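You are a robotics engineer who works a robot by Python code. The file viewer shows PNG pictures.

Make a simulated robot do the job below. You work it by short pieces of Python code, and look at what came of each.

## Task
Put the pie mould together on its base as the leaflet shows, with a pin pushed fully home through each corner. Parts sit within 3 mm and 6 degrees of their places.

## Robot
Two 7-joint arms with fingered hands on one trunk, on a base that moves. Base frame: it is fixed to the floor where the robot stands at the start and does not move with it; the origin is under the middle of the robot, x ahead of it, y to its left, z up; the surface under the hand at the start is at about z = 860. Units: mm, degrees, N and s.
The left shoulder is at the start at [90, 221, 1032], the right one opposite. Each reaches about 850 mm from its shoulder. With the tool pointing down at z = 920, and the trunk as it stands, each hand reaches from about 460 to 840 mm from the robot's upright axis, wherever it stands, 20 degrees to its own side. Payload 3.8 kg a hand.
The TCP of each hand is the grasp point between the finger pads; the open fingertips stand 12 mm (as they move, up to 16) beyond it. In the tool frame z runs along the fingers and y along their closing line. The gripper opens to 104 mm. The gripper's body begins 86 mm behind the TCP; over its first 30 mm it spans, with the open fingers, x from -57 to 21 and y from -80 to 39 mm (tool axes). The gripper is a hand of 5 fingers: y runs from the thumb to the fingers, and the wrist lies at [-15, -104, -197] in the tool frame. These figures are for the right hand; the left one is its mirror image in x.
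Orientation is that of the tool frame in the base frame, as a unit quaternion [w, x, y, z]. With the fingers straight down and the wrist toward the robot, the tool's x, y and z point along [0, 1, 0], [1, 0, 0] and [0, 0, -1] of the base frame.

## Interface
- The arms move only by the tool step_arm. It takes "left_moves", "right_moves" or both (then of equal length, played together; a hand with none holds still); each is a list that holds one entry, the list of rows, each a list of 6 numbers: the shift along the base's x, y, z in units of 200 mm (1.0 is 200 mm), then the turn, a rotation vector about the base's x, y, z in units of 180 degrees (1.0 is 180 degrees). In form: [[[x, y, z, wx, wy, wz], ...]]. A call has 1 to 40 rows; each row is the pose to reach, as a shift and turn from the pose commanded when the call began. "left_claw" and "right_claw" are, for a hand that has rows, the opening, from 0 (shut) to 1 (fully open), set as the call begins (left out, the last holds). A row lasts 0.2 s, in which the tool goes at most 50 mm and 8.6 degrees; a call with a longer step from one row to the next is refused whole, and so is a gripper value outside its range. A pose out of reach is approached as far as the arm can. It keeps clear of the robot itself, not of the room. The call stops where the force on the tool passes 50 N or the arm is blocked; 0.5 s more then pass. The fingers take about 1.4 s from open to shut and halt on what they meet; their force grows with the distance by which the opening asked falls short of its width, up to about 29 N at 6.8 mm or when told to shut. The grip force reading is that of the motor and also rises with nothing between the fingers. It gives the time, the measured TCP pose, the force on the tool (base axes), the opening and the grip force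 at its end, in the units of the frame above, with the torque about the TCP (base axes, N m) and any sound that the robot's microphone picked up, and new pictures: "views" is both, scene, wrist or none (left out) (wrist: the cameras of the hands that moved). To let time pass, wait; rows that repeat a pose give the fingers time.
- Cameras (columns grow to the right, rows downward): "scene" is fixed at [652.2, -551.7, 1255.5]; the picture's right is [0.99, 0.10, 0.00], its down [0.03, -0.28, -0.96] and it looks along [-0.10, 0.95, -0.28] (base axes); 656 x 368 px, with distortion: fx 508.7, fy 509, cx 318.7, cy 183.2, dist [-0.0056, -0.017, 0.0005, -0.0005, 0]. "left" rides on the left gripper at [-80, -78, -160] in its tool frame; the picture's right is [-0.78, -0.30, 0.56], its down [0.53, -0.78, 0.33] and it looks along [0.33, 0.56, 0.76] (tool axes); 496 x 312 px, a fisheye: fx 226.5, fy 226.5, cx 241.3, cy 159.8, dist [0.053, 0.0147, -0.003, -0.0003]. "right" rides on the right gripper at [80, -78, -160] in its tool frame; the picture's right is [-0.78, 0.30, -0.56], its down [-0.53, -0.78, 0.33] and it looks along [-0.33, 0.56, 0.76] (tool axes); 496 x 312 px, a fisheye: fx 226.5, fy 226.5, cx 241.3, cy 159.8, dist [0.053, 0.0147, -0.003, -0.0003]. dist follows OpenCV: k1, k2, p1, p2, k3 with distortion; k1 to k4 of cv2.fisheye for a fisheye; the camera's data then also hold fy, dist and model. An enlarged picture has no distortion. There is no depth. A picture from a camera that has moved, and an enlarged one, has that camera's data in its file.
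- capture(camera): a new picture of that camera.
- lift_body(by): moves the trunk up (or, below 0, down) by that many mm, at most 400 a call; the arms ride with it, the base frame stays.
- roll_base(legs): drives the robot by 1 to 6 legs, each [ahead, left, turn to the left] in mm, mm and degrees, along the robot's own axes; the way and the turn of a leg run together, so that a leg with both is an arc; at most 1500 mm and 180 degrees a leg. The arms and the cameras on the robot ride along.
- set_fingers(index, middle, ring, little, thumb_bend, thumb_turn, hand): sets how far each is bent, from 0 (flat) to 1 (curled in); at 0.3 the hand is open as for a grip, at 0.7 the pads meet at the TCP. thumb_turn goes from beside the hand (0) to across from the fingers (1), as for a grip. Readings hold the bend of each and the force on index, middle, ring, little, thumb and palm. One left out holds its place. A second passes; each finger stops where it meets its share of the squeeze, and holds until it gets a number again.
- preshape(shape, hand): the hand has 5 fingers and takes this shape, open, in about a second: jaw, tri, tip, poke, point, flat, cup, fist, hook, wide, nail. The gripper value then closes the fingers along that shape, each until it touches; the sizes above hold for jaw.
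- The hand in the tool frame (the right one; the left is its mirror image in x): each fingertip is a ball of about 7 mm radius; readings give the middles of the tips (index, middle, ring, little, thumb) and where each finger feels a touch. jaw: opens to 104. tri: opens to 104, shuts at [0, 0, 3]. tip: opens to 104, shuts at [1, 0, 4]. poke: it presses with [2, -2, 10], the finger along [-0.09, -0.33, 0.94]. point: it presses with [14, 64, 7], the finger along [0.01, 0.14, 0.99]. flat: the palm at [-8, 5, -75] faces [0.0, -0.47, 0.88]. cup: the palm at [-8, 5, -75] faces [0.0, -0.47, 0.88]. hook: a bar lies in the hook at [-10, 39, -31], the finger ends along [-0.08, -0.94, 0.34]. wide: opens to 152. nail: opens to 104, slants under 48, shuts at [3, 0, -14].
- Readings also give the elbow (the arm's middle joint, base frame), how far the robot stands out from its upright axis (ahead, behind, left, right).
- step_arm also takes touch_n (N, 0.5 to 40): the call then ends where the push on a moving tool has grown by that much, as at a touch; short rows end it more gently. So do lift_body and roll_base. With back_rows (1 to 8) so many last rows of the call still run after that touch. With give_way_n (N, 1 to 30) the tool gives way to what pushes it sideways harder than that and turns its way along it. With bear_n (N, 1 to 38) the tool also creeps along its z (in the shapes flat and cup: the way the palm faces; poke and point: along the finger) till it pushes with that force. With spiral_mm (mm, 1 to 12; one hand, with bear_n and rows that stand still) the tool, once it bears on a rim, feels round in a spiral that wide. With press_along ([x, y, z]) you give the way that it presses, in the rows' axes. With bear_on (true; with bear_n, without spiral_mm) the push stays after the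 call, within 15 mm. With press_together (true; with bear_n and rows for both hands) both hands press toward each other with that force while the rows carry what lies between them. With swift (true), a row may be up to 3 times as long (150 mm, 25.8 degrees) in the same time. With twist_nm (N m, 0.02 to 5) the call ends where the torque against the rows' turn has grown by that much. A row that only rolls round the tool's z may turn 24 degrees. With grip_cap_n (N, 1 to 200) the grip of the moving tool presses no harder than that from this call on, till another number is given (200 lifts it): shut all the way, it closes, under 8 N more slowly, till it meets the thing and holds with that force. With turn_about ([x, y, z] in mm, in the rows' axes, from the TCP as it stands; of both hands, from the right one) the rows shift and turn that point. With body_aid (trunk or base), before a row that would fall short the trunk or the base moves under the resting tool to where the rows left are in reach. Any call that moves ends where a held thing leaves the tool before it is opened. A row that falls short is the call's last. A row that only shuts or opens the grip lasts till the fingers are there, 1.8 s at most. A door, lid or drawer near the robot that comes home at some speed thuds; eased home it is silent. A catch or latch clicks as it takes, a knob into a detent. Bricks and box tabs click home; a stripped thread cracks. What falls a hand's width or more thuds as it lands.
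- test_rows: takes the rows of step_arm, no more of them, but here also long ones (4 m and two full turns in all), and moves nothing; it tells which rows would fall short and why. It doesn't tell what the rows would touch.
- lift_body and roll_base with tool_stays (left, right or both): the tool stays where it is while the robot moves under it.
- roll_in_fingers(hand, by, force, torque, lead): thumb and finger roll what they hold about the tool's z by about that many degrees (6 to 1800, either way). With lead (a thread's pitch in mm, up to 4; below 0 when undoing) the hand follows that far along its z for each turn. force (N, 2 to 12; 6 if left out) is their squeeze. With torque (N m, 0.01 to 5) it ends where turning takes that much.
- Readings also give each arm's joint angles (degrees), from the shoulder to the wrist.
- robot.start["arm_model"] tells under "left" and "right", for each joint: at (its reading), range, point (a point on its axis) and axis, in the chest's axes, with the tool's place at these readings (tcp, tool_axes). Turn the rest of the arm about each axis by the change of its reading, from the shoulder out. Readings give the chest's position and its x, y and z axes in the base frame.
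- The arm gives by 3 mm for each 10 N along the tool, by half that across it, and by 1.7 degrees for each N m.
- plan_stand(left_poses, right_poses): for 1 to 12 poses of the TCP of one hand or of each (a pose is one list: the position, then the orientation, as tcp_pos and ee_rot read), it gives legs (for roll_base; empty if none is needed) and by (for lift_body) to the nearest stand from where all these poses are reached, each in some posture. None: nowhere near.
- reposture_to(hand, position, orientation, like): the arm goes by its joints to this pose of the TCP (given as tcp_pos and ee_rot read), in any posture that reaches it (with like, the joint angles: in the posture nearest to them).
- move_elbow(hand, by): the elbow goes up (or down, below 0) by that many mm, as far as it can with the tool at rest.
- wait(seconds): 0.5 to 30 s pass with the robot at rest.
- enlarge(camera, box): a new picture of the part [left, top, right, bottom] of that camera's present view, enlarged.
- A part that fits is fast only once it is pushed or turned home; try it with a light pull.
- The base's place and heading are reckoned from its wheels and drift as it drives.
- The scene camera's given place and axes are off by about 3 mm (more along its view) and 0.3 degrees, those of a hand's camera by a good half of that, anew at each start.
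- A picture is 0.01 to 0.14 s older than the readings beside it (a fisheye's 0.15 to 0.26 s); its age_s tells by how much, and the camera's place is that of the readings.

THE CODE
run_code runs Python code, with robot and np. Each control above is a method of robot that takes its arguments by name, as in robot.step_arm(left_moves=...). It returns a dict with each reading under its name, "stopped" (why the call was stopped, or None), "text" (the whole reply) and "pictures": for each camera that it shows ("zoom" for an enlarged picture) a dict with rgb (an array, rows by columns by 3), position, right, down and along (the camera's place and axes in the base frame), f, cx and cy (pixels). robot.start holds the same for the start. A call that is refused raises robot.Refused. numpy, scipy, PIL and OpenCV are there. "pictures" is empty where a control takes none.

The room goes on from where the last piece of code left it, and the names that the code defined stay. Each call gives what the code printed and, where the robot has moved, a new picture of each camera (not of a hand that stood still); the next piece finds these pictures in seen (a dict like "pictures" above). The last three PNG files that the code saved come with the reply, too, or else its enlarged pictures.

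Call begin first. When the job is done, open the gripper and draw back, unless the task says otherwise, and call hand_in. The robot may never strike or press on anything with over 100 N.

Request:
begin()

```text
The code runs in /workdir/runs/start0.
time_s: 0.0
left_tcp_pos: [487.6, 343.7, 1106.7]
left_ee_rot: [0.0, 0.707, 0.707, 0.0]
left_force: [0.0, 0.6, 0.4]
left_moment: [0.02, -0.02, -0.04]
left_gripper_width: 103.5
left_finger_force: 0.0
left_shape: jaw
left_bend: [0.3, 0.3, 0.3, 0.3, 0.3, 0.97]
left_finger forces: [0.0, 0.0, 0.0, 0.0, 0.0, 0.0]
left_fingertips: [[-5.8, 58.6, 3.6], [11.4, 58.6, 4.1], [27.9, 60.3, 0.2], [43.1, 56.4, -19.0], [0.0, -58.5, 1.5]]
left_joint angles: [95.8, 62.0, -24.4, 105.6, 74.5, -115.2, 28.0]
left_elbow: [240.5, 475.5, 1033.7]
right_tcp_pos: [573.0, -19.4, 1139.1]
right_ee_rot: [0.0, 0.707, 0.707, 0.0]
right_force: [-0.4, -0.6, 0.1]
right_moment: [0.03, -0.03, 0.01]
right_gripper_width: 103.3
right_finger_force: 0.0
right_shape: jaw
right_bend: [0.3, 0.3, 0.3, 0.3, 0.3, 0.97]
right_finger forces: [0.1, 0.0, 0.1, 0.0, 0.0, 0.0]
right_fingertips: [[5.9, 58.1, 3.3], [-10.8, 59.3, 4.2], [-27.4, 59.2, 0.4], [-43.2, 56.9, -18.6], [-0.3, -59.0, 1.6]]
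right_joint angles: [128.4, 16.9, -65.7, 77.8, -108.9, 105.6, -124.7]
right_elbow: [350.3, -282.4, 1150.2]
trunk travel left (down, up): [-125.0, 331.0]
robot x, y, heading: [1.0, 0.2, -0.1]
stands out: [649.0, 316.0, 550.0, 357.0]
chest position: [52.2, 0.0, 1043.3]
chest axes: [[0.9592, 0.0, -0.2826], [0.0, 1.0, -0.0001], [0.2826, 0.0001, 0.9592]]
at 0 s; pictures: scene, right, left
```

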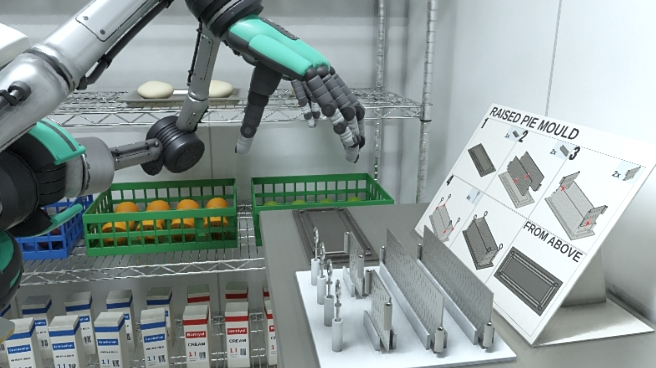

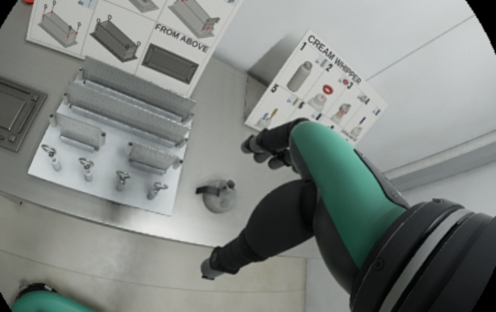

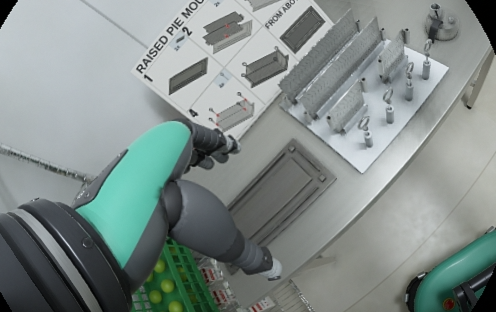

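```python
from PIL import Image
import json
print({k:v for k,v in robot.start.items() if k not in('pictures','text')})
def save(p,name): Image.fromarray(p['rgb'].astype('uint8')).save(name)
r=robot.enlarge(camera='scene',box=[410,95,656,345]); save(r['pictures']['zoom'],'a.png'); print(r['text'])
r=robot.enlarge(camera='scene',box=[280,195,520,368]); save(r['pictures']['zoom'],'b.png')
r=robot.enlarge(camera='left',box=[130,0,350,150]); save(r['pictures']['zoom'],'c.png')
print({k:(v if k!='rgb' else v.shape) for k,v in r['pictures']['zoom'].items()})
```

```text
{'stopped': None, 'time_s': 0.0, 'left_tcp_pos': [487.6, 343.7, 1106.7], 'left_ee_rot': [0.0, 0.707, 0.707, 0.0], 'left_force': [0.0, 0.6, 0.4], 'left_moment': [0.02, -0.02, -0.04], 'left_gripper_width': 103.5, 'left_finger_force': 0.0, 'left_shape': 'jaw', 'left_bend': [0.3, 0.3, 0.3, 0.3, 0.3, 0.97], 'left_finger forces': [0.0, 0.0, 0.0, 0.0, 0.0, 0.0], 'left_fingertips': [[-5.8, 58.6, 3.6], [11.4, 58.6, 4.1], [27.9, 60.3, 0.2], [43.1, 56.4, -19.0], [0.0, -58.5, 1.5]], 'left_joint angles': [95.8, 62.0, -24.4, 105.6, 74.5, -115.2, 28.0], 'left_elbow': [240.5, 475.5, 1033.7], 'right_tcp_pos': [573.0, -19.4, 1139.1], 'right_ee_rot': [0.0, 0.707, 0.707, 0.0], 'right_force': [-0.4, -0.6, 0.1], 'right_moment': [0.03, -0.03, 0.01], 'right_gripper_width': 103.3, 'right_finger_force': 0.0, 'right_shape': 'jaw', 'right_bend': [0.3, 0.3, 0.3, 0.3, 0.3, 0.97], 'right_finger forces': [0.1, 0.0, 0.1, 0.0, 0.0, 0.0], 'right_fingertips': [[5.9, 58.1, 3.3], [-10.8, 59.3, 4.2], [-27.4, 59.2, 0.4], [-43.2, 56.9, -18.6], [-0.3, -59.0, 1.6]], 'right_joint angles': [128.4, 16.9, -65.7, 77.8, -108.9, 105.6, -124.7], 'right_elbow': [350.3, -282.4, 1150.2], 'trunk travel left (down, up)': [-125.0, 331.0], 'robot x, y, heading': [1.0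, 0.2, -0.1], 'stands out': [649.0, 316.0, 550.0, 357.0], 'chest position': [52.2, 0.0, 1043.3], 'chest axes': [[0.9592, 0.0, -0.2826], [0.0, 1.0, -0.0001], [0.2826, 0.0001, 0.9592]], 'arm_model': {'left': {'at': [95.8, 61.98, -24.42, 105.59, 74.5, -115.17, 27.97], 'range': [[-66.0, 170.0], [-23.0, 147.0], [-147.0, 147.0], [2.0, 144.0], [-164.0, 164.0], [-115.0, 115.0], [-172.0, 172.0]], 'point': [[39.6, 152.0, 0.2], [39.6, 221.0, 0.2], [80.5, 298.3, 4.4], [184.0, 473.1, 42.0], [213.7, 452.1, 144.8], [243.8, 357.5, 344.5], [288.0, 357.5, 311.8]], 'axis': [[0.0, -1.0, -0.0001], [-0.1014, -0.0001, 0.9948], [-0.4673, -0.8828, -0.0477], [0.8417, -0.4277, -0.3297], [-0.1351, 0.4244, -0.8953], [-0.2789, -0.8834, -0.3767], [-0.8031, -0.0005, 0.5959]], 'slides': [False, False, False, False, False, False, False], 'tcp': [399.8, 342.6, 184.9], 'tool_axes': [[-0.0006, 1.0, 0.0], [0.9592, 0.0006, 0.2827], [0.2827, 0.0002, -0.9592]]}, 'right': {'at': [128.38, 16.85, -65.74, 77.81, -108.87, 105.58, -124.73], 'range': [[-66.0, 170.0], [-23.0, 147.0], [-147.0, 147.0], [2.0, 144.0], [-164.0, 164.0], [-115.0, 115.0], [-172.0, 172.0]], 'point': [[39.6, -152.2, 0.2], [39.6, -221.2, 0.2], [105.3, -246.6, 52.2], [257.2, -280.0, 188.1], [290.9, -210.8, 265.4], [315.7, -34.3, 399.4], [359.8, -34.3, 366.6]], 'axis': [[0.0, -1.0, -0.0001], [0.6212, 0.0001, -0.7837], [0.75, -0.2899, 0.5945], [-0.6597, -0.3933, 0.6404], [0.1113, 0.7916, 0.6009], [-0.4899, 0.5698, -0.6598], [0.8029, 0.0001, -0.5961]], 'slides': [False, False, False, False, False, False, False], 'tcp': [471.6, -19.2, 239.7], 'tool_axes': [[-0.0001, 1.0, 0.0001], [0.9593, 0.0001, 0.2825], [0.2825, 0.0001, -0.9593]]}}}
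1.48 times; it has an f, cx and cy of its own
{'position': array([ 412.1,  263.7, 1267.4]), 'right': array([-0.2948, -0.7757, -0.558 ]), 'down': array([-0.7773,  0.5342, -0.3321]), 'along': array([ 0.5557,  0.3358, -0.7605]), 'f': 406.3, 'cx': 251.2, 'cy': 437.1, 'age_s': 0.168, 'rgb': (496, 496, 3)}
at 0 s; pictures: a.png, b.png, c.png
```

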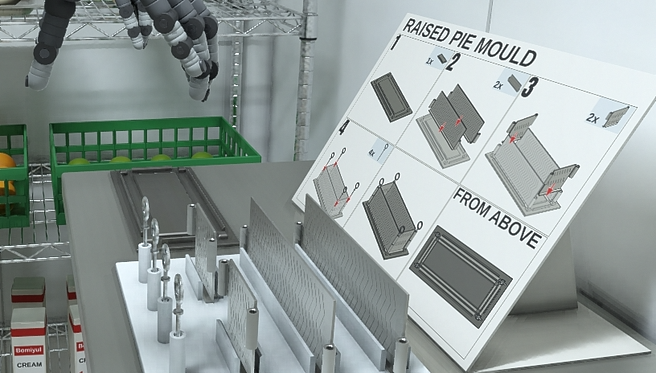

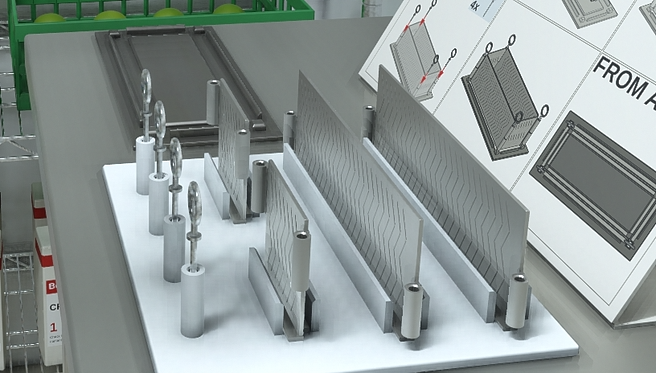

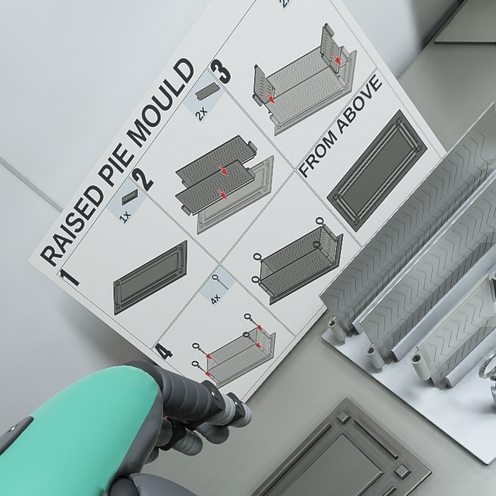

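```python
def zoom(cam,box,name):
    r=robot.enlarge(camera=cam,box=box); p=r['pictures']['zoom']; save(p,name); return p
zoom('scene',[490,130,630,245],'a.png')
zoom('scene',[420,185,520,275],'b.png')
zoom('scene',[485,225,600,325],'c.png')
```

```text
at 0 s; pictures: a.png, b.png, c.png
```

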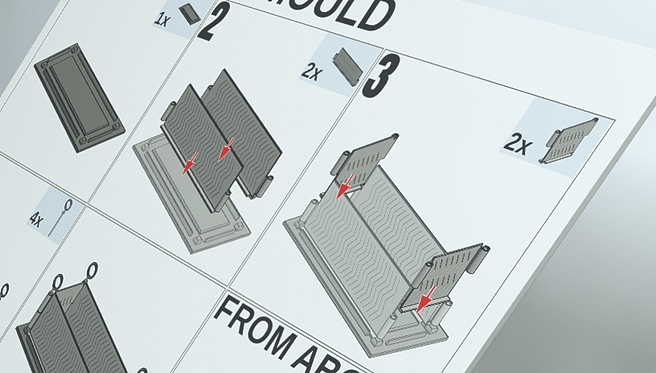

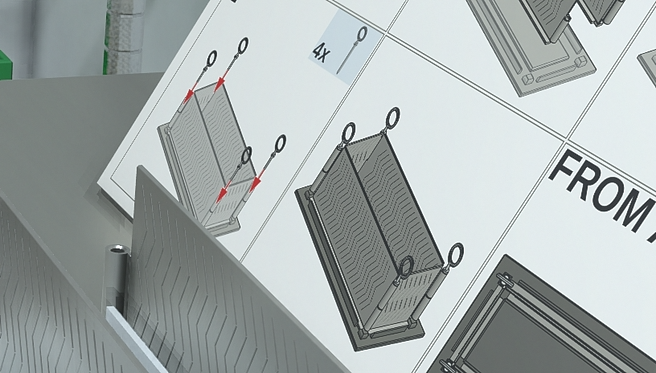

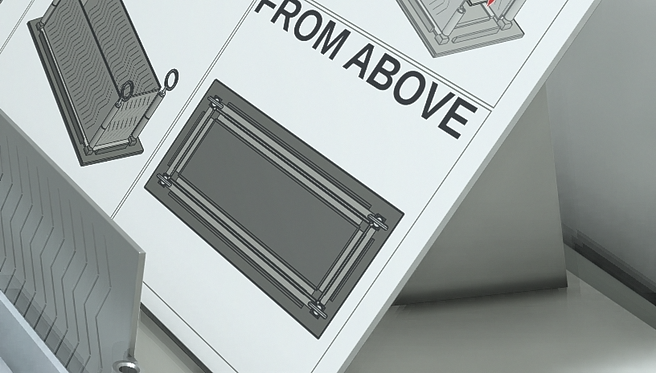

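```python
zoom('left',[215,125,350,260],'a.png')
zoom('left',[270,10,460,180],'b.png')
zoom('right',[20,50,205,220],'c.png')
```

```text
at 0 s; pictures: a.png, b.png, c.png
```

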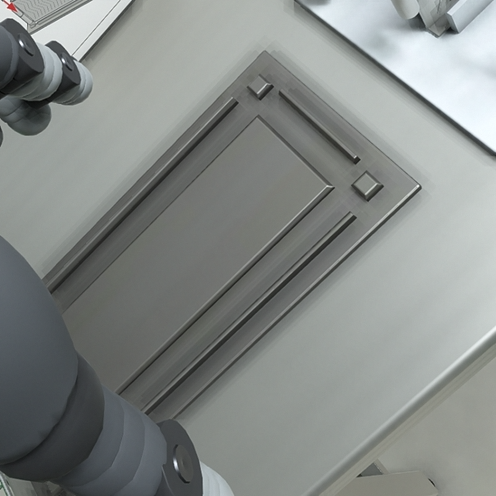

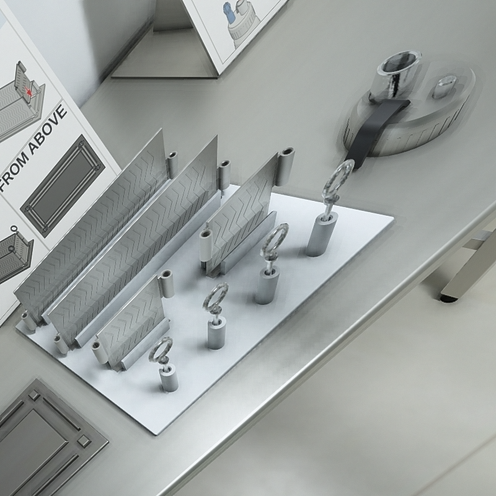

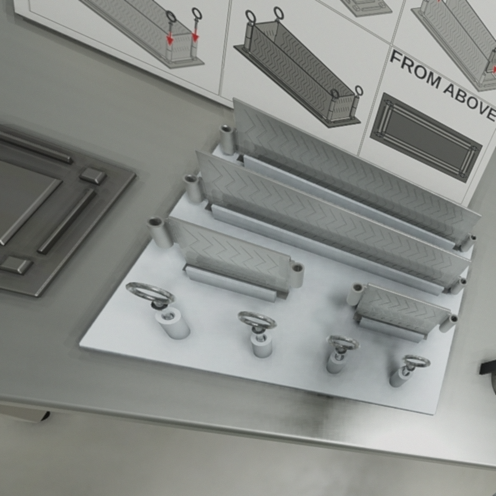

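```python
import cv2
from scipy.spatial.transform import Rotation as Rot
def ray(p,u,v):
    d=np.array(p['along'])+np.array(p['right'])*(u-p['cx'])/p['f']+np.array(p['down'])*(v-p['cy'])/p['f']
    return np.array(p['position'],float), d/np.linalg.norm(d)
def onz(p,u,v,z):
    o,d=ray(p,u,v); return o+d*(z-o[2])/d[2]
def proj(p,X):
    X=np.atleast_2d(X)-np.array(p['position'])
    z=X@np.array(p['along'])
    return np.c_[X@np.array(p['right'])/z*p['f']+p['cx'],X@np.array(p['down'])/z*p['f']+p['cy']]
def tri(obs):
    A=np.zeros((3,3));b=np.zeros(3);rs=[]
    for p,u,v in obs:
        o,d=ray(p,u,v);M=np.eye(3)-np.outer(d,d);A+=M;b+=M@o;rs.append((o,M))
    X=np.linalg.solve(A,b); return X,[round(float(np.linalg.norm(M@(X-o))),2) for o,M in rs]
np.set_printoptions(precision=2,suppress=True)
pa=zoom('scene',[305,220,405,300],'a.png')
pb=zoom('scene',[310,270,420,368],'b.png')
pc=zoom('scene',[405,285,520,368],'c.png')
for k,v in robot.start['pictures'].items(): print(k,{a:(b if a!='rgb' else b.shape) for a,b in v.items()})
```

```text
scene {'position': array([ 652.2, -551.7, 1255.5]), 'right': array([0.99, 0.1 , 0.  ]), 'down': array([ 0.03, -0.28, -0.96]), 'along': array([-0.1 ,  0.95, -0.28]), 'f': 508.7, 'cx': 318.7, 'cy': 183.2, 'fy': 509.0, 'dist': array([-0.01, -0.02,  0.  , -0.  ,  0.  ]), 'model': 'radial', 'age_s': 0.086, 'rgb': (368, 656, 3)}
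right {'position': array([ 494.3,   60.5, 1300.2]), 'right': array([ 0.3 , -0.78,  0.56]), 'down': array([-0.78, -0.54, -0.33]), 'along': array([ 0.56, -0.33, -0.76]), 'f': 226.5, 'cx': 241.3, 'cy': 159.8, 'fy': 226.5, 'dist': array([ 0.05,  0.01, -0.  , -0.  ]), 'model': 'fisheye', 'age_s': 0.241, 'rgb': (312, 496, 3)}
left {'position': array([ 412.1,  263.7, 1267.4]), 'right': array([-0.29, -0.78, -0.56]), 'down': array([-0.78,  0.53, -0.33]), 'along': array([ 0.56,  0.34, -0.76]), 'f': 226.5, 'cx': 241.3, 'cy': 159.8, 'fy': 226.5, 'dist': array([ 0.05,  0.01, -0.  , -0.  ]), 'model': 'fisheye', 'age_s': 0.168, 'rgb': (312, 496, 3)}
at 0 s; pictures: a.png, b.png, c.png
```

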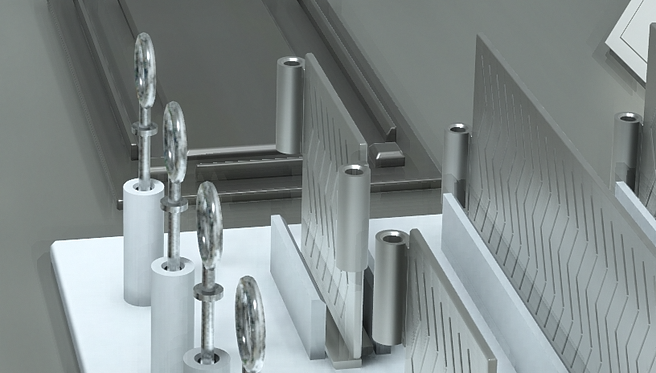

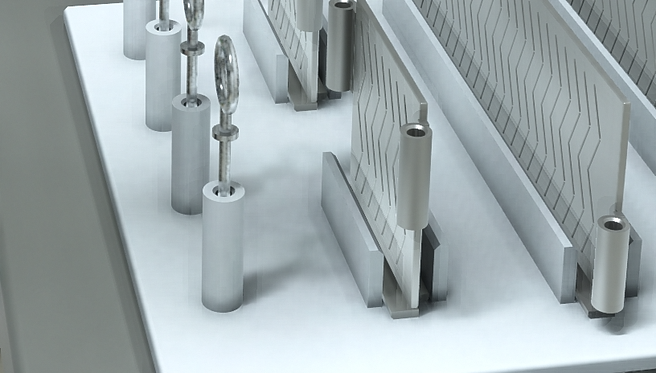

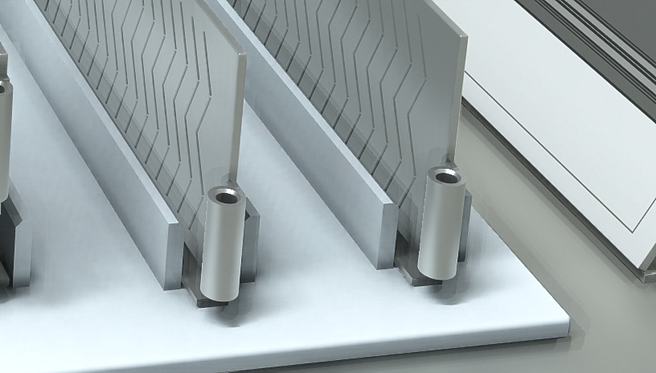

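```python
def projF(p,X):
    X=np.atleast_2d(X)-np.array(p['position'])
    x=X@np.array(p['right']);y=X@np.array(p['down']);z=X@np.array(p['along'])
    m=p.get('model')
    if m=='fisheye':
        r=np.hypot(x,y)+1e-9;th=np.arctan2(r,z);k=p['dist']
        td=th*(1+k[0]*th**2+k[1]*th**4+k[2]*th**6+k[3]*th**8)
        return np.c_[x/r*td*p['f']+p['cx'],y/r*td*p['fy']+p['cy']]
    a=x/z;b=y/z
    if m=='radial':
        k1,k2,p1,p2,k3=p['dist'];r2=a*a+b*b;s=1+k1*r2+k2*r2**2+k3*r2**3
        a,b=a*s+2*p1*a*b+p2*(r2+2*a*a),b*s+p1*(r2+2*b*b)+2*p2*a*b
    return np.c_[a*p['f']+p['cx'],b*p.get('fy',p['f'])+p['cy']]
def ortho(p,xr,yr,z,s=2,grid=50):
    # up = +x, left = +y
    xs=np.arange(xr[1],xr[0],-1/s);ys=np.arange(yr[1],yr[0],-1/s)
    X,Y=np.meshgrid(xs,ys,indexing='ij')
    uv=projF(p,np.c_[X.ravel(),Y.ravel(),np.full(X.size,z)]).astype('float32')
    im=cv2.remap(p['rgb'].astype('uint8'),uv[:,0].reshape(X.shape),uv[:,1].reshape(X.shape),cv2.INTER_CUBIC)
    if grid:
        for x in np.arange(np.ceil(xr[0]/grid)*grid,xr[1],grid):
            r=int(round((xr[1]-x)*s));cv2.line(im,(0,r),(12,r),(255,0,0),1);cv2.putText(im,str(int(x)),(14,r+4),0,0.4,(255,0,0),1)
        for y in np.arange(np.ceil(yr[0]/grid)*grid,yr[1],grid):
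            c=int(round((yr[1]-y)*s));cv2.line(im,(c,0),(c,12),(255,0,0),1);cv2.putText(im,str(int(y)),(c-12,24),0,0.4,(255,0,0),1)
        for x in np.arange(np.ceil(xr[0]/grid)*grid,xr[1],grid):
            for y in np.arange(np.ceil(yr[0]/grid)*grid,yr[1],grid):
                cv2.circle(im,(int(round((yr[1]-y)*s)),int(round((xr[1]-x)*s))),1,(255,0,0),-1)
    return im
P0=robot.start['pictures']
for n,c in zip('abc',['left','right','scene']):
    Image.fromarray(ortho(P0[c],(400,950),(-350,550),860,s=1.2)).save(n+'.png')
```

```text
at 0 s; pictures: a.png, b.png, c.png
```

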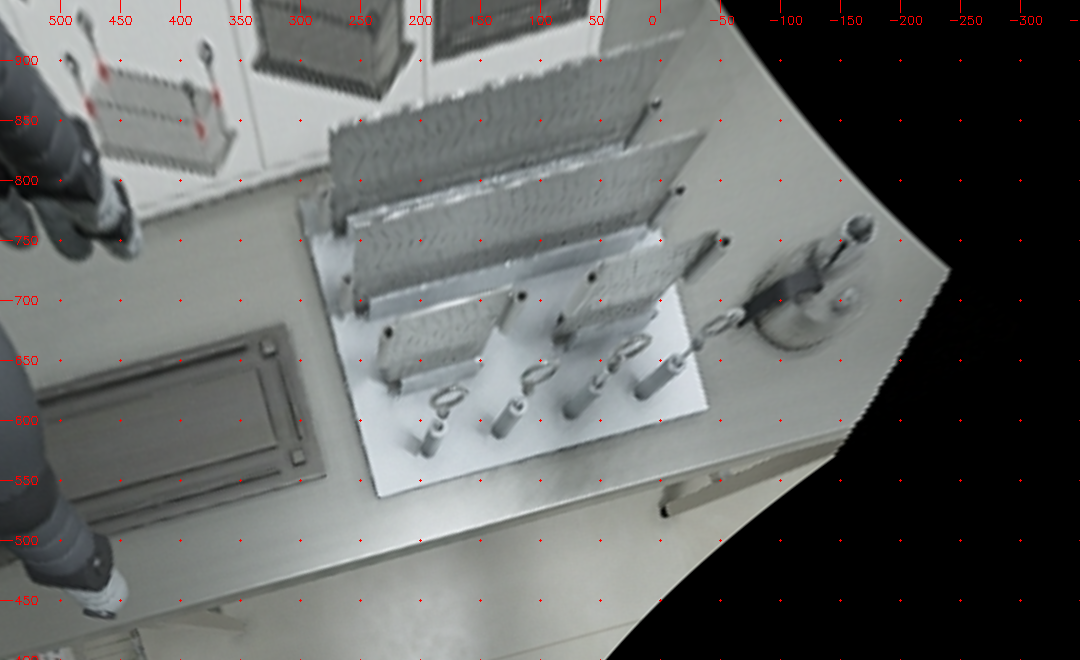

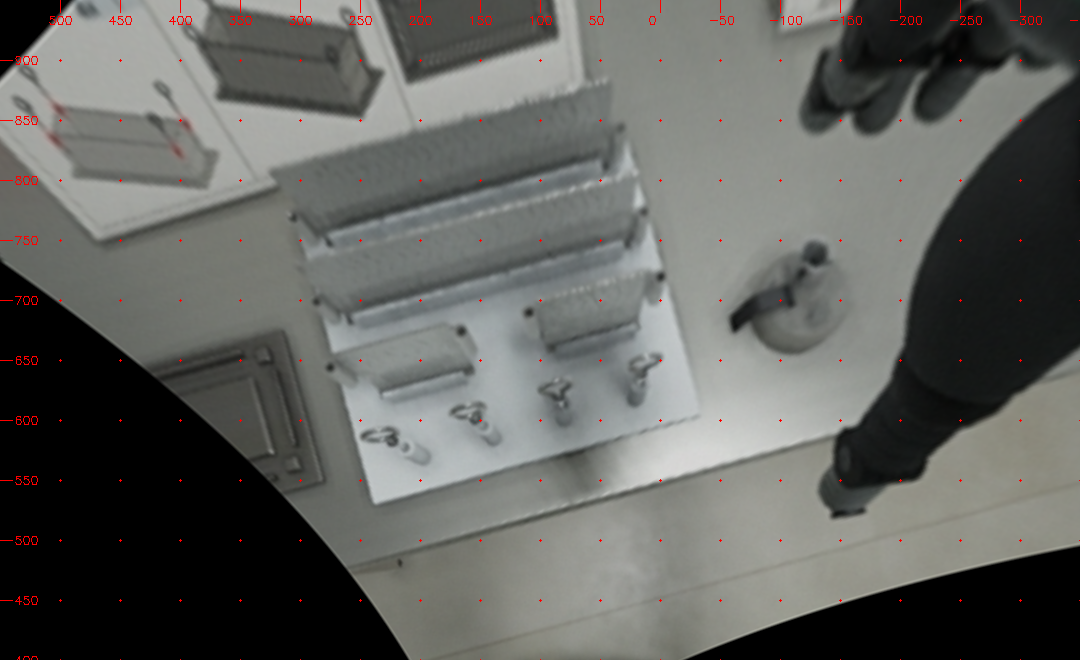

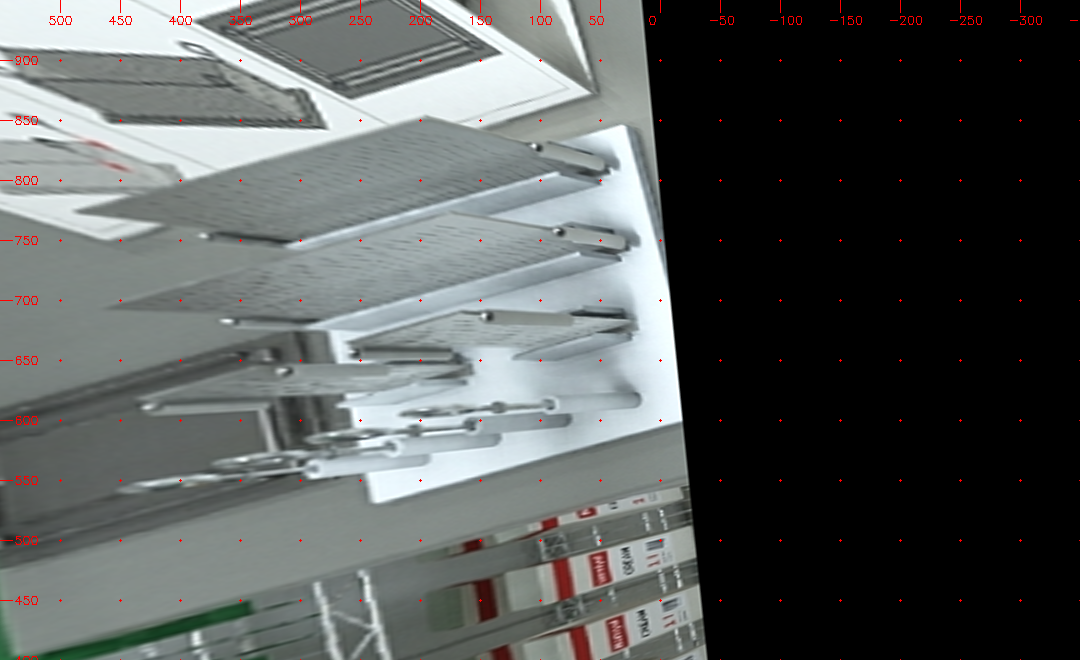

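```python
S=dict(robot.start)
def upd(r):
    global S
    for k,v in r.items():
        if k not in('pictures',): S[k]=v
    return r
def qR(q): return Rot.from_quat([q[1],q[2],q[3],q[0]])
def Rq(R):
    q=R.as_quat(); return [float(q[3]),float(q[0]),float(q[1]),float(q[2])]
def Rdown(psi):
    a=np.radians(psi); return Rot.from_matrix(np.array([[-np.sin(a),np.cos(a),0],[np.cos(a),np.sin(a),0],[0,0,-1]]).T)
PHI=14.5
def T(u,v,z):
    a=np.radians(PHI); return np.array([u*np.cos(a)-v*np.sin(a),u*np.sin(a)+v*np.cos(a),z])
def Ti(X):
    a=np.radians(PHI); X=np.asarray(X,float); return np.array([X[0]*np.cos(a)+X[1]*np.sin(a),-X[0]*np.sin(a)+X[1]*np.cos(a),X[2]])
def pose(h): return np.array(S[h+'_tcp_pos'],float),qR(S[h+'_ee_rot'])
def mkrows(dp,rv,step=30,astep=6,n=None):
    dp=np.asarray(dp,float);rv=np.asarray(rv,float)
    if n is None: n=int(max(1,np.ceil(np.linalg.norm(dp)/step),np.ceil(np.degrees(np.linalg.norm(rv))/astep)))
    return [[*map(float,dp*(i/n)/200),*map(float,rv*(i/n)/np.pi)] for i in range(1,n+1)]
def test(h,p,R):
    p0,R0=pose(h); rv=(R*R0.inv()).as_rotvec()
    rows=mkrows(np.array(p)-p0,rv,45,8)
    return robot.test_rows(**{h+'_moves':[rows]})['text']
for nm,u,v,z,ps in [('far long',800,-44,930,0),('far long up',800,-44,1030,0),('base far',712,280,930,0),('endL -90',670,400,930,-90),('endL +90',670,400,930,90),('endR -90',670,160,930,-90),('endR +90',670,160,930,90),('pin',598,-134,950,0),('pinup',598,-134,1060,0),('pin in',712,400,1050,0)]:
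    print(nm,test('left',T(u,v,z),Rdown(PHI+ps)))
```

```text
far long every row is in reach
left fingertips at the last pose, as now bent (base frame): [[843.0, 165.0, 928.0], [840.0, 182.0, 927.0], [837.0, 199.0, 931.0], [830.0, 213.0, 950.0], [729.0, 142.0, 929.0]]
far long up left hand would fall short: row 8 (row 8: the arm is stretched; short by 4.0 mm and 0.0 degrees; no clear posture reaches the last pose from here; it does with the base 100.0 mm ahead and 0.0 to the left; it does with the tool turned by [4.0, -15.0, 0.0] degrees about the base axes; with body_aid the robot looks for a place from which the rows are in reach)
left fingertips at the last pose, as now bent (base frame): [[843.0, 165.0, 1028.0], [840.0, 182.0, 1027.0], [837.0, 199.0, 1031.0], [830.0, 213.0, 1050.0], [729.0, 142.0, 1029.0]]
base far every row is in reach
left fingertips at the last pose, as now bent (base frame): [[677.0, 457.0, 928.0], [674.0, 474.0, 927.0], [671.0, 491.0, 931.0], [664.0, 504.0, 950.0], [562.0, 434.0, 929.0]]
endL -90 left hand would fall short: row 10 (row 10: joint 6 at its end (1 is at the shoulder); short by 10.0 mm and 3.0 degrees; no clear posture reaches the last pose from here; it does with the base 100.0 mm ahead and 0.0 to the left; it does with the tool turned by [26.0, -15.0, 0.0] degrees about the base axes; with body_aid the robot looks for a place from which the rows are in reach)
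left fingertips at the last pose, as now bent (base frame): [[558.0, 496.0, 928.0], [574.0, 500.0, 927.0], [591.0, 503.0, 931.0], [605.0, 510.0, 950.0], [534.0, 611.0, 929.0]]
endL +90 every row is in reach
left fingertips at the last pose, as now bent (base frame): [[540.0, 612.0, 928.0], [523.0, 608.0, 927.0], [507.0, 605.0, 931.0], [493.0, 598.0, 950.0], [564.0, 497.0, 929.0]]
endR -90 every row is in reach
left fingertips at the last pose, as now bent (base frame): [[618.0, 264.0, 928.0], [634.0, 267.0, 927.0], [651.0, 271.0, 931.0], [665.0, 277.0, 950.0], [594.0, 379.0, 929.0]]
endR +90 every row is in reach
left fingertips at the last pose, as now bent (base frame): [[600.0, 379.0, 928.0], [583.0, 376.0, 927.0], [567.0, 373.0, 931.0], [553.0, 366.0, 950.0], [624.0, 265.0, 929.0]]
pin left hand would fall short: row 9 (row 9: the arm would meet the other arm; short by 24.0 mm and 1.0 degrees; the last pose is in reach with the trunk moved by 50.0 mm; with body_aid the robot looks for a place from which the rows are in reach)
left fingertips at the last pose, as now bent (base frame): [[670.0, 28.0, 948.0], [667.0, 44.0, 947.0], [664.0, 61.0, 951.0], [657.0, 75.0, 970.0], [556.0, 4.0, 949.0]]
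pinup left hand would fall short: row 8 (row 8: the arm would meet the other arm; short by 25.0 mm and 1.0 degrees; the last pose is in reach with the trunk moved by 100.0 mm; with body_aid the robot looks for a place from which the rows are in reach)
left fingertips at the last pose, as now bent (base frame): [[670.0, 28.0, 1058.0], [667.0, 44.0, 1057.0], [664.0, 61.0, 1061.0], [657.0, 75.0, 1080.0], [556.0, 4.0, 1059.0]]
pin in every row is in reach
left fingertips at the last pose, as now bent (base frame): [[647.0, 573.0, 1048.0], [644.0, 590.0, 1047.0], [641.0, 607.0, 1051.0], [634.0, 620.0, 1070.0], [532.0, 550.0, 1049.0]]
at 0 s; pictures: scene
```

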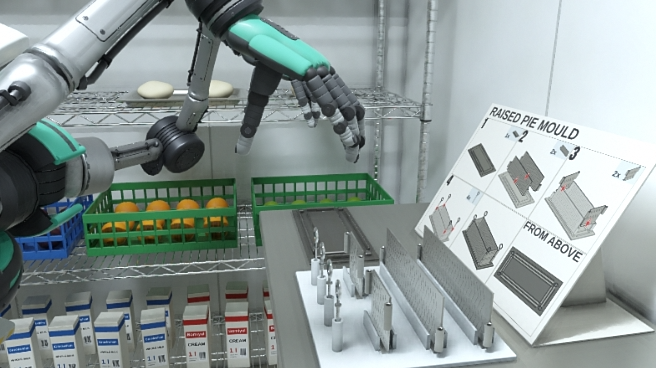

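```python
Image.fromarray(ortho(P0['left'],(0,1000),(-100,1100),860,s=0.7,grid=100)).save('a.png')
Image.fromarray(ortho(P0['scene'],(200,1100),(-100,1100),860,s=0.7,grid=100)).save('b.png')
zoom('scene',[200,0,460,260],'c.png')
```

```text
at 0 s; pictures: a.png, b.png, c.png
```

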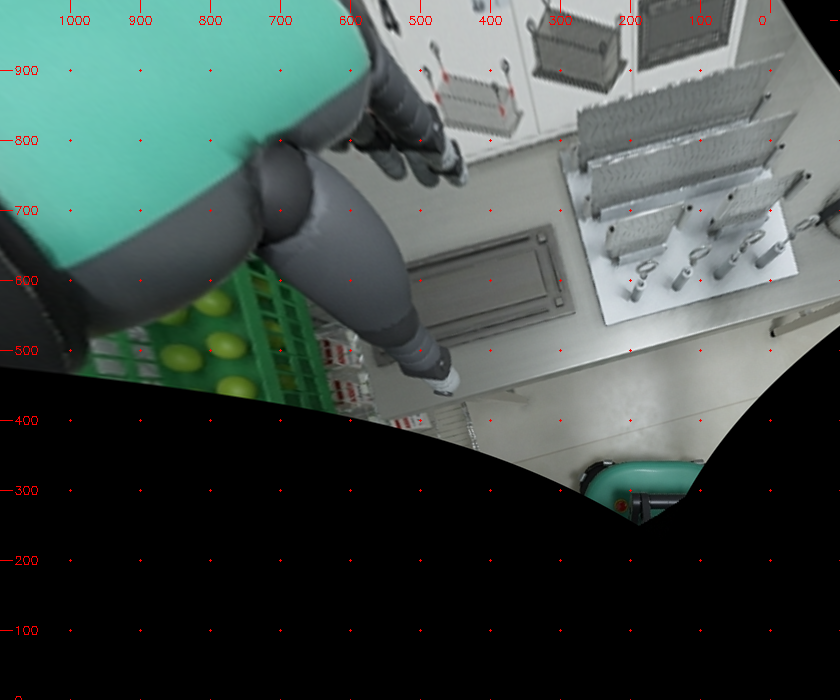

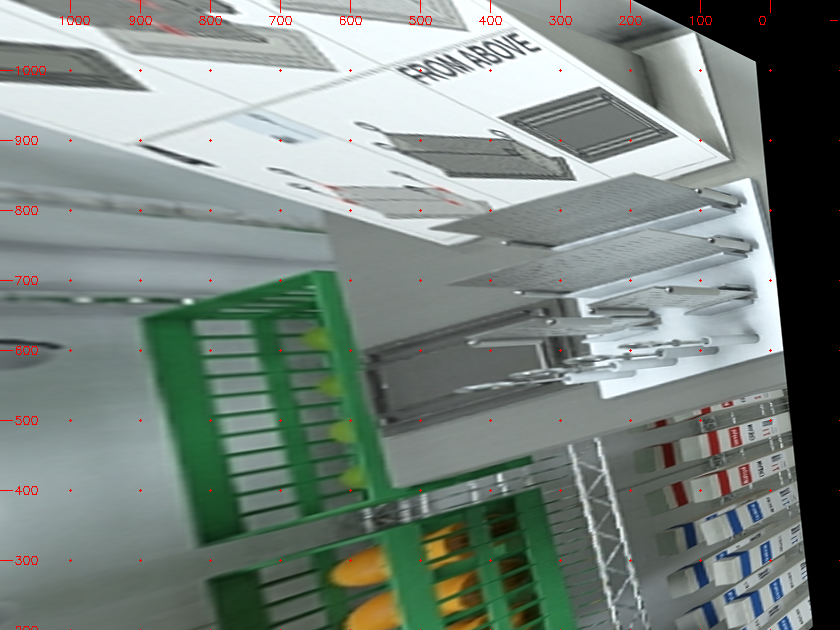

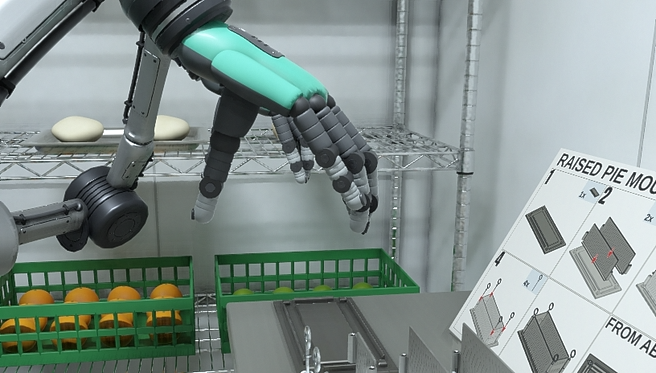

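```python
r=upd(robot.lift_body(by=130)); print(r['text'])
def tests():
  for nm,u,v,z,ps in [('far long',800,-44,930,0),('far long up',800,-44,1050,0),('base far',712,280,930,0),('base near',630,280,930,0),('base near up',630,280,1050,0),('endL -90',670,400,930,-90),('endL +90',670,400,930,90),('endL +90 up',670,400,1030,90),('endR -90',670,160,930,-90),('endR -90 up',670,160,1030,-90),('endR +90',670,160,930,90),('pin',598,-134,950,0),('pinup',598,-134,1060,0),('pin in',712,400,1050,0),('pin in2',630,160,1050,0)]:
    print(nm,test('left',T(u,v,z),Rdown(PHI+ps)).split('\n')[0])
tests()
```

```text
time_s: 2.2
left_tcp_pos: [486.9, 342.8, 1236.0]
left_ee_rot: [0.001, 0.707, 0.707, 0.0]
left_force: [0.0, 0.7, 0.2]
left_moment: [-0.03, 0.03, -0.01]
left_gripper_width: 103.5
left_finger_force: 0.1
left_shape: jaw
left_bend: [0.3, 0.3, 0.3, 0.3, 0.3, 0.97]
left_finger forces: [0.0, 0.1, 0.1, 0.0, 0.1, 0.0]
left_fingertips: [[-5.8, 58.6, 3.6], [11.4, 58.6, 4.1], [27.9, 60.3, 0.2], [43.1, 56.4, -19.0], [0.0, -58.5, 1.5]]
left_joint angles: [81.2, 52.8, -21.0, 99.1, 62.9, -114.9, 22.1]
left_elbow: [226.5, 448.8, 1156.1]
right_tcp_pos: [574.6, -19.3, 1267.8]
right_ee_rot: [-0.002, 0.707, 0.707, -0.002]
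right_force: [0.6, -0.3, 1.1]
right_moment: [-0.01, 0.0, 0.01]
right_gripper_width: 103.3
right_finger_force: 0.0
right_shape: jaw
right_bend: [0.3, 0.3, 0.3, 0.3, 0.3, 0.97]
right_finger forces: [0.0, 0.0, 0.0, 0.1, 0.0, 0.0]
right_fingertips: [[5.9, 58.1, 3.3], [-10.8, 59.3, 4.2], [-27.4, 59.2, 0.4], [-43.2, 56.9, -18.6], [-0.3, -59.0, 1.6]]
right_joint angles: [122.4, 15.2, -77.9, 67.6, -103.0, 94.7, -129.3]
right_elbow: [298.8, -270.4, 1314.0]
trunk travel left (down, up): [-255.0, 201.0]
robot x, y, heading: [1.0, 0.2, -0.1]
stands out: [650.0, 316.0, 524.0, 343.0]
chest position: [1.2, -0.3, 1183.2]
chest axes: [[0.9942, 0.0, -0.1076], [0.0, 1.0, -0.0001], [0.1076, 0.0001, 0.9942]]
far long left hand would fall short: row 11 (row 11: the arm is stretched; short by 33.0 mm and 1.0 degrees; the last pose is in reach with the trunk moved by -100.0 mm; with body_aid the robot looks for a place from which the rows are in reach)
far long up left hand would fall short: row 9 (row 9: the arm is stretched; short by 34.0 mm and 1.0 degrees; no clear posture reaches the last pose from here; it does with the base 100.0 mm ahead and 0.0 to the left; it does with the tool turned by [8.0, -29.0, 0.0] degrees about the base axes; with body_aid the robot looks for a place from which the rows are in reach)
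base far every row is in reach
base near every row is in reach
base near up every row is in reach
endL -90 left hand would fall short: row 9, 10 (row 9: the arm is stretched; short by 10.0 mm and 2.0 degrees; no clear posture reaches the last pose from here; it does with the base 71.0 mm ahead and 71.0 to the left; it does with the tool turned by [26.0, -15.0, 0.0] degrees about the base axes; with body_aid the robot looks for a place from which the rows are in reach)
endL +90 every row is in reach
endL +90 up every row is in reach
endR -90 every row is in reach
endR -90 up every row is in reach
endR +90 every row is in reach
pin every row is in reach
pinup left hand would fall short: row 9 (row 9: the arm would meet the other arm; short by 23.0 mm and 1.0 degrees; the last pose is in reach with the trunk moved by 50.0 mm; with body_aid the robot looks for a place from which the rows are in reach)
pin in every row is in reach
pin in2 every row is in reach
at 2 s; pictures: scene, right, left
```

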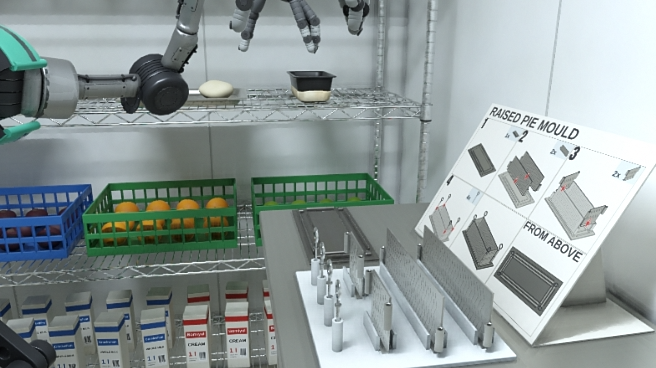

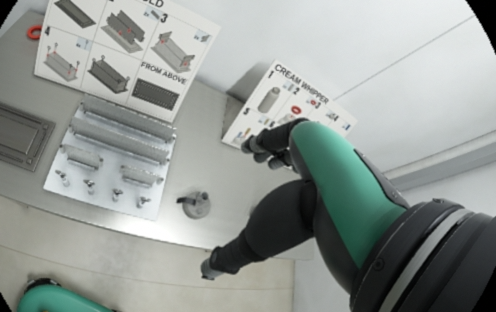

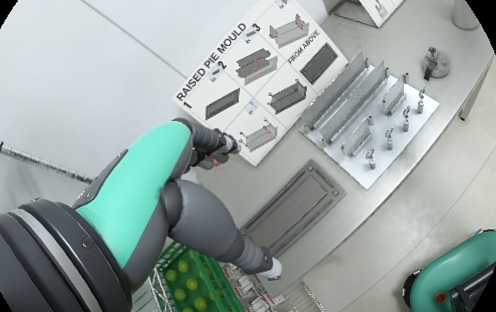

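```python
r=upd(robot.roll_base(legs=[[110,0,0]])); print(r['stopped'],S['robot x, y, heading'],S['left_tcp_pos'],S['right_tcp_pos'],S['left_elbow'])
tests()
```

```text
None [108.8, -0.7, -0.0] [593.5, 342.8, 1238.0] [678.7, -17.4, 1269.9] [335.3, 448.2, 1158.6]
far long every row is in reach
far long up every row is in reach
base far every row is in reach
base near every row is in reach
base near up every row is in reach
endL -90 every row is in reach
endL +90 every row is in reach
endL +90 up every row is in reach
endR -90 every row is in reach
endR -90 up every row is in reach
endR +90 every row is in reach
pin every row is in reach
pinup every row is in reach
pin in every row is in reach
pin in2 every row is in reach
at 4 s; pictures: scene, right, left
```

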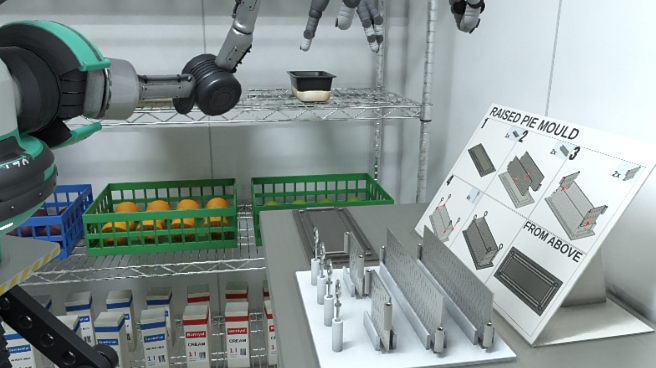

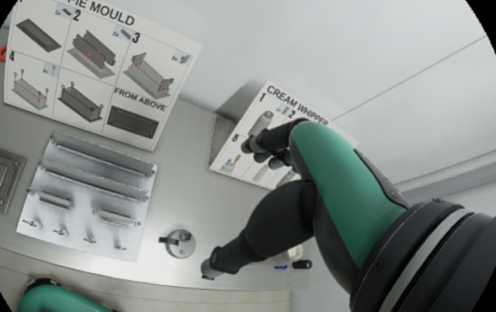

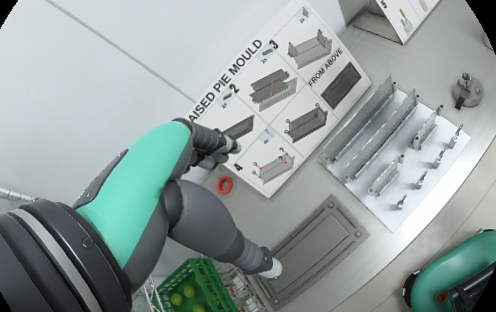

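```python
zoom('right',[120,40,185,105],'a.png')
zoom('right',[100,90,165,150],'b.png')
zoom('right',[60,22,125,87],'c.png')
```

```text
at 4 s; pictures: a.png, b.png, c.png
```

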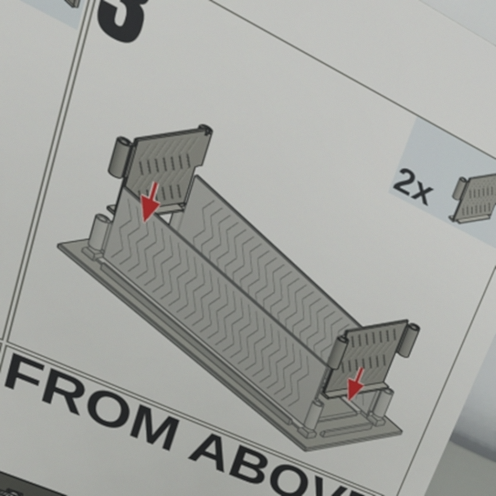

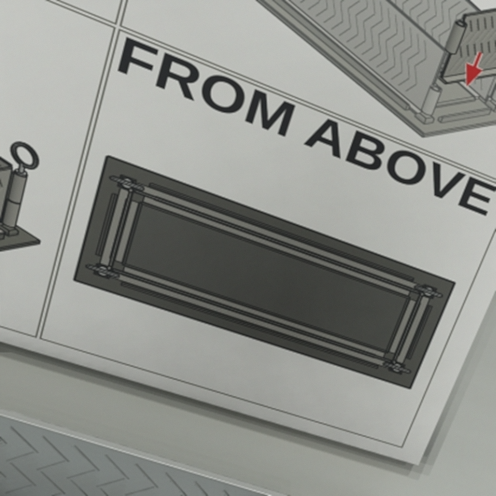

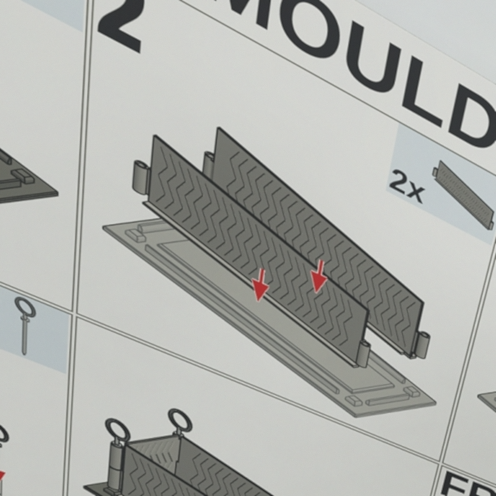

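```python
def short(r=None,h='left'):
    p,R=pose(h); M=R.as_matrix()
    psi=np.degrees(np.arctan2(M[1,1],M[0,1]))
    print(h,'stop:',S.get('stopped'),'| T',Ti(p),'psi %.2f'%(psi-PHI),'zaxis',np.round(np.degrees(Ti(M[:,2])[:2]),2),'| F',Ti(S[h+'_force']),'M',Ti(S[h+'_moment']),'w',S[h+'_gripper_width'],'gf',S[h+'_finger_force'],'| elb',Ti(S[h+'_elbow']).round(0),'q',S[h+'_joint angles'],'t',S['time_s'])
def go(h,p,R=None,step=30,astep=6,claw=None,n=None,quiet=False,**kw):
    p0,R0=pose(h)
    rv=np.zeros(3) if R is None else (R*R0.inv()).as_rotvec()
    rows=mkrows(np.array(p)-p0,rv,step,astep,n)
    a={h+'_moves':[rows]}
    if claw is not None: a[h+'_claw']=claw
    r=upd(robot.step_arm(**a,**kw))
    if not quiet: short(h=h)
    return r
def rel(h,d,rv=(0,0,0),step=30,astep=6,claw=None,n=None,quiet=False,**kw):
    # d, rv (deg) in table frame, relative to the commanded pose
    rows=mkrows(T(*d),np.radians(T(*rv)),step,astep,n)
    a={h+'_moves':[rows]}
    if claw is not None: a[h+'_claw']=claw
    r=upd(robot.step_arm(**a,**kw))
    if not quiet: short(h=h)
    return r
def cap(cam):
    r=robot.capture(camera=cam); return r['pictures'][cam]
def zat(cam,X,half,name=None,c=None):
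    c=c or cap(cam)
    uv=projF(c,X)[0]; d=np.linalg.norm(np.array(X)-c['position'])
    hp=max(half/d*c['f'], 10)
    H,W=c['rgb'].shape[:2]
    hx=hp*(W/H if cam=='scene' else 1)
    box=[int(round(max(0,uv[0]-hx))),int(round(max(0,uv[1]-hp))),int(round(min(W,uv[0]+hx))),int(round(min(H,uv[1]+hp)))]
    p=robot.enlarge(camera=cam,box=box)['pictures']['zoom']
    p['tcp']={h:pose(h) for h in('left','right')}; p['cam']=cam
    if name: save(p,name)
    return p
go('right',T(600,-380,1230),Rdown(PHI))
go('left',T(770,90,1090),Rdown(PHI))
```

```text
right stop: None | T [ 599.02 -382.88 1229.7 ] psi 0.13 zaxis [-0.18 -0.14] | F [-0.71 -0.33 -0.5 ] M [-0.01 -0.04  0.01] w 103.3 gf 0.1 | elb [ 234. -494. 1254.] q [113.4, 48.7, -72.0, 85.0, -95.6, 87.6, -157.6] t 6.0
left stop: None | T [ 769.91   90.2  1090.2 ] psi -0.12 zaxis [ 0.16 -0.02] | F [ 0.1  -0.03 -0.7 ] M [-0.01 -0.04 -0.02] w 103.5 gf 0.1 | elb [ 457.  308. 1130.] q [78.3, 44.6, -46.3, 89.2, 47.4, -93.5, 41.5] t 8.0
at 8 s; pictures: scene, right, left
```

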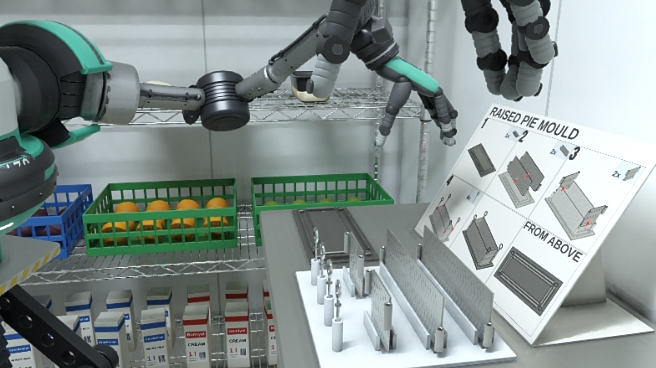

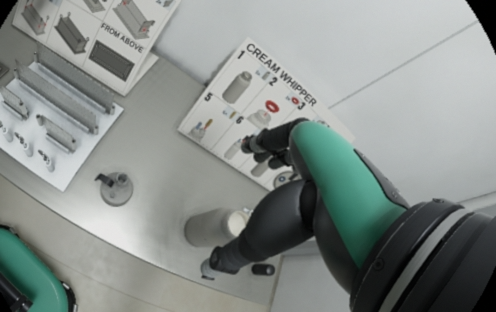

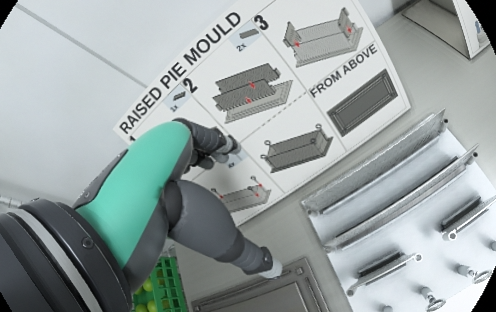

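```python
def orthoT(p,ur,vr,z,s=4,grid=10,lab=20):
    us=np.arange(ur[1],ur[0],-1/s);vs=np.arange(vr[1],vr[0],-1/s)
    U,V=np.meshgrid(us,vs,indexing='ij')
    X=T(U.ravel(),V.ravel(),np.full(U.size,z)).T
    uv=projF(p,X).astype('float32')
    im=cv2.remap(p['rgb'].astype('uint8'),uv[:,0].reshape(U.shape),uv[:,1].reshape(U.shape),cv2.INTER_CUBIC)
    if grid:
        for x in np.arange(np.ceil(ur[0]/grid)*grid,ur[1],grid):
            r=int(round((ur[1]-x)*s));cv2.line(im,(0,r),(8,r),(255,0,0),1)
            if x%lab==0: cv2.putText(im,str(int(x)),(10,r+4),0,0.4,(255,0,0),1)
            for y in np.arange(np.ceil(vr[0]/grid)*grid,vr[1],grid):
                im[min(r,im.shape[0]-1),min(int(round((vr[1]-y)*s)),im.shape[1]-1)]=(255,0,0)
        for y in np.arange(np.ceil(vr[0]/grid)*grid,vr[1],grid):
            c=int(round((vr[1]-y)*s));cv2.line(im,(c,0),(c,8),(255,0,0),1)
            if y%lab==0: cv2.putText(im,str(int(y)),(c-12,20),0,0.4,(255,0,0),1)
    return im
c=cap('left'); print(Ti(c['position']))
A1=zat('left',T(665,25,920),65,'a.png',c)
A2=zat('left',T(770,70,910),65,'b.png',c)
zoom('left',[322,62,406,146],'c.png')
```

```text
[ 691.03   11.65 1250.9 ]
at 8 s; pictures: a.png, b.png, c.png
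```

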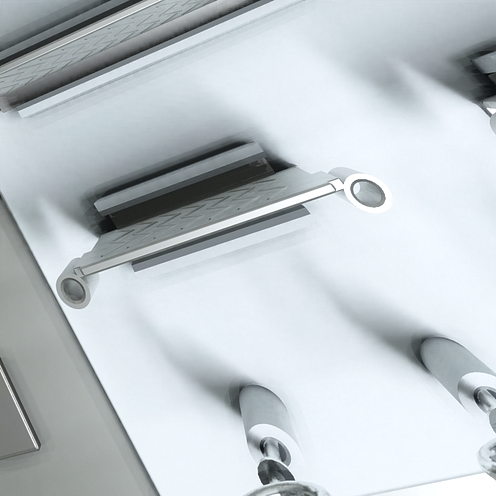

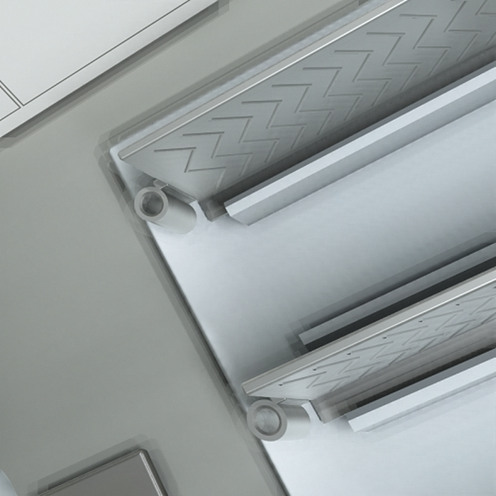

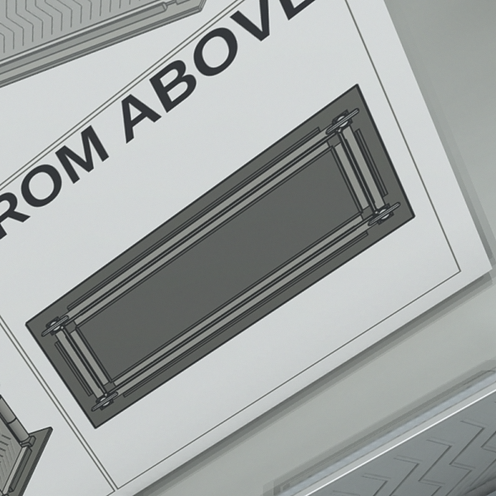

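```python
A3=zat('left',T(665,-115,920),65,'a.png',c)
A4=zat('left',T(770,-165,910),65,'b.png',c)
A5=zat('left',T(600,10,930),65,None,c)
zoom('left',[352,68,404,120],'c.png')
```

```text
at 8 s; pictures: a.png, b.png, c.png
```

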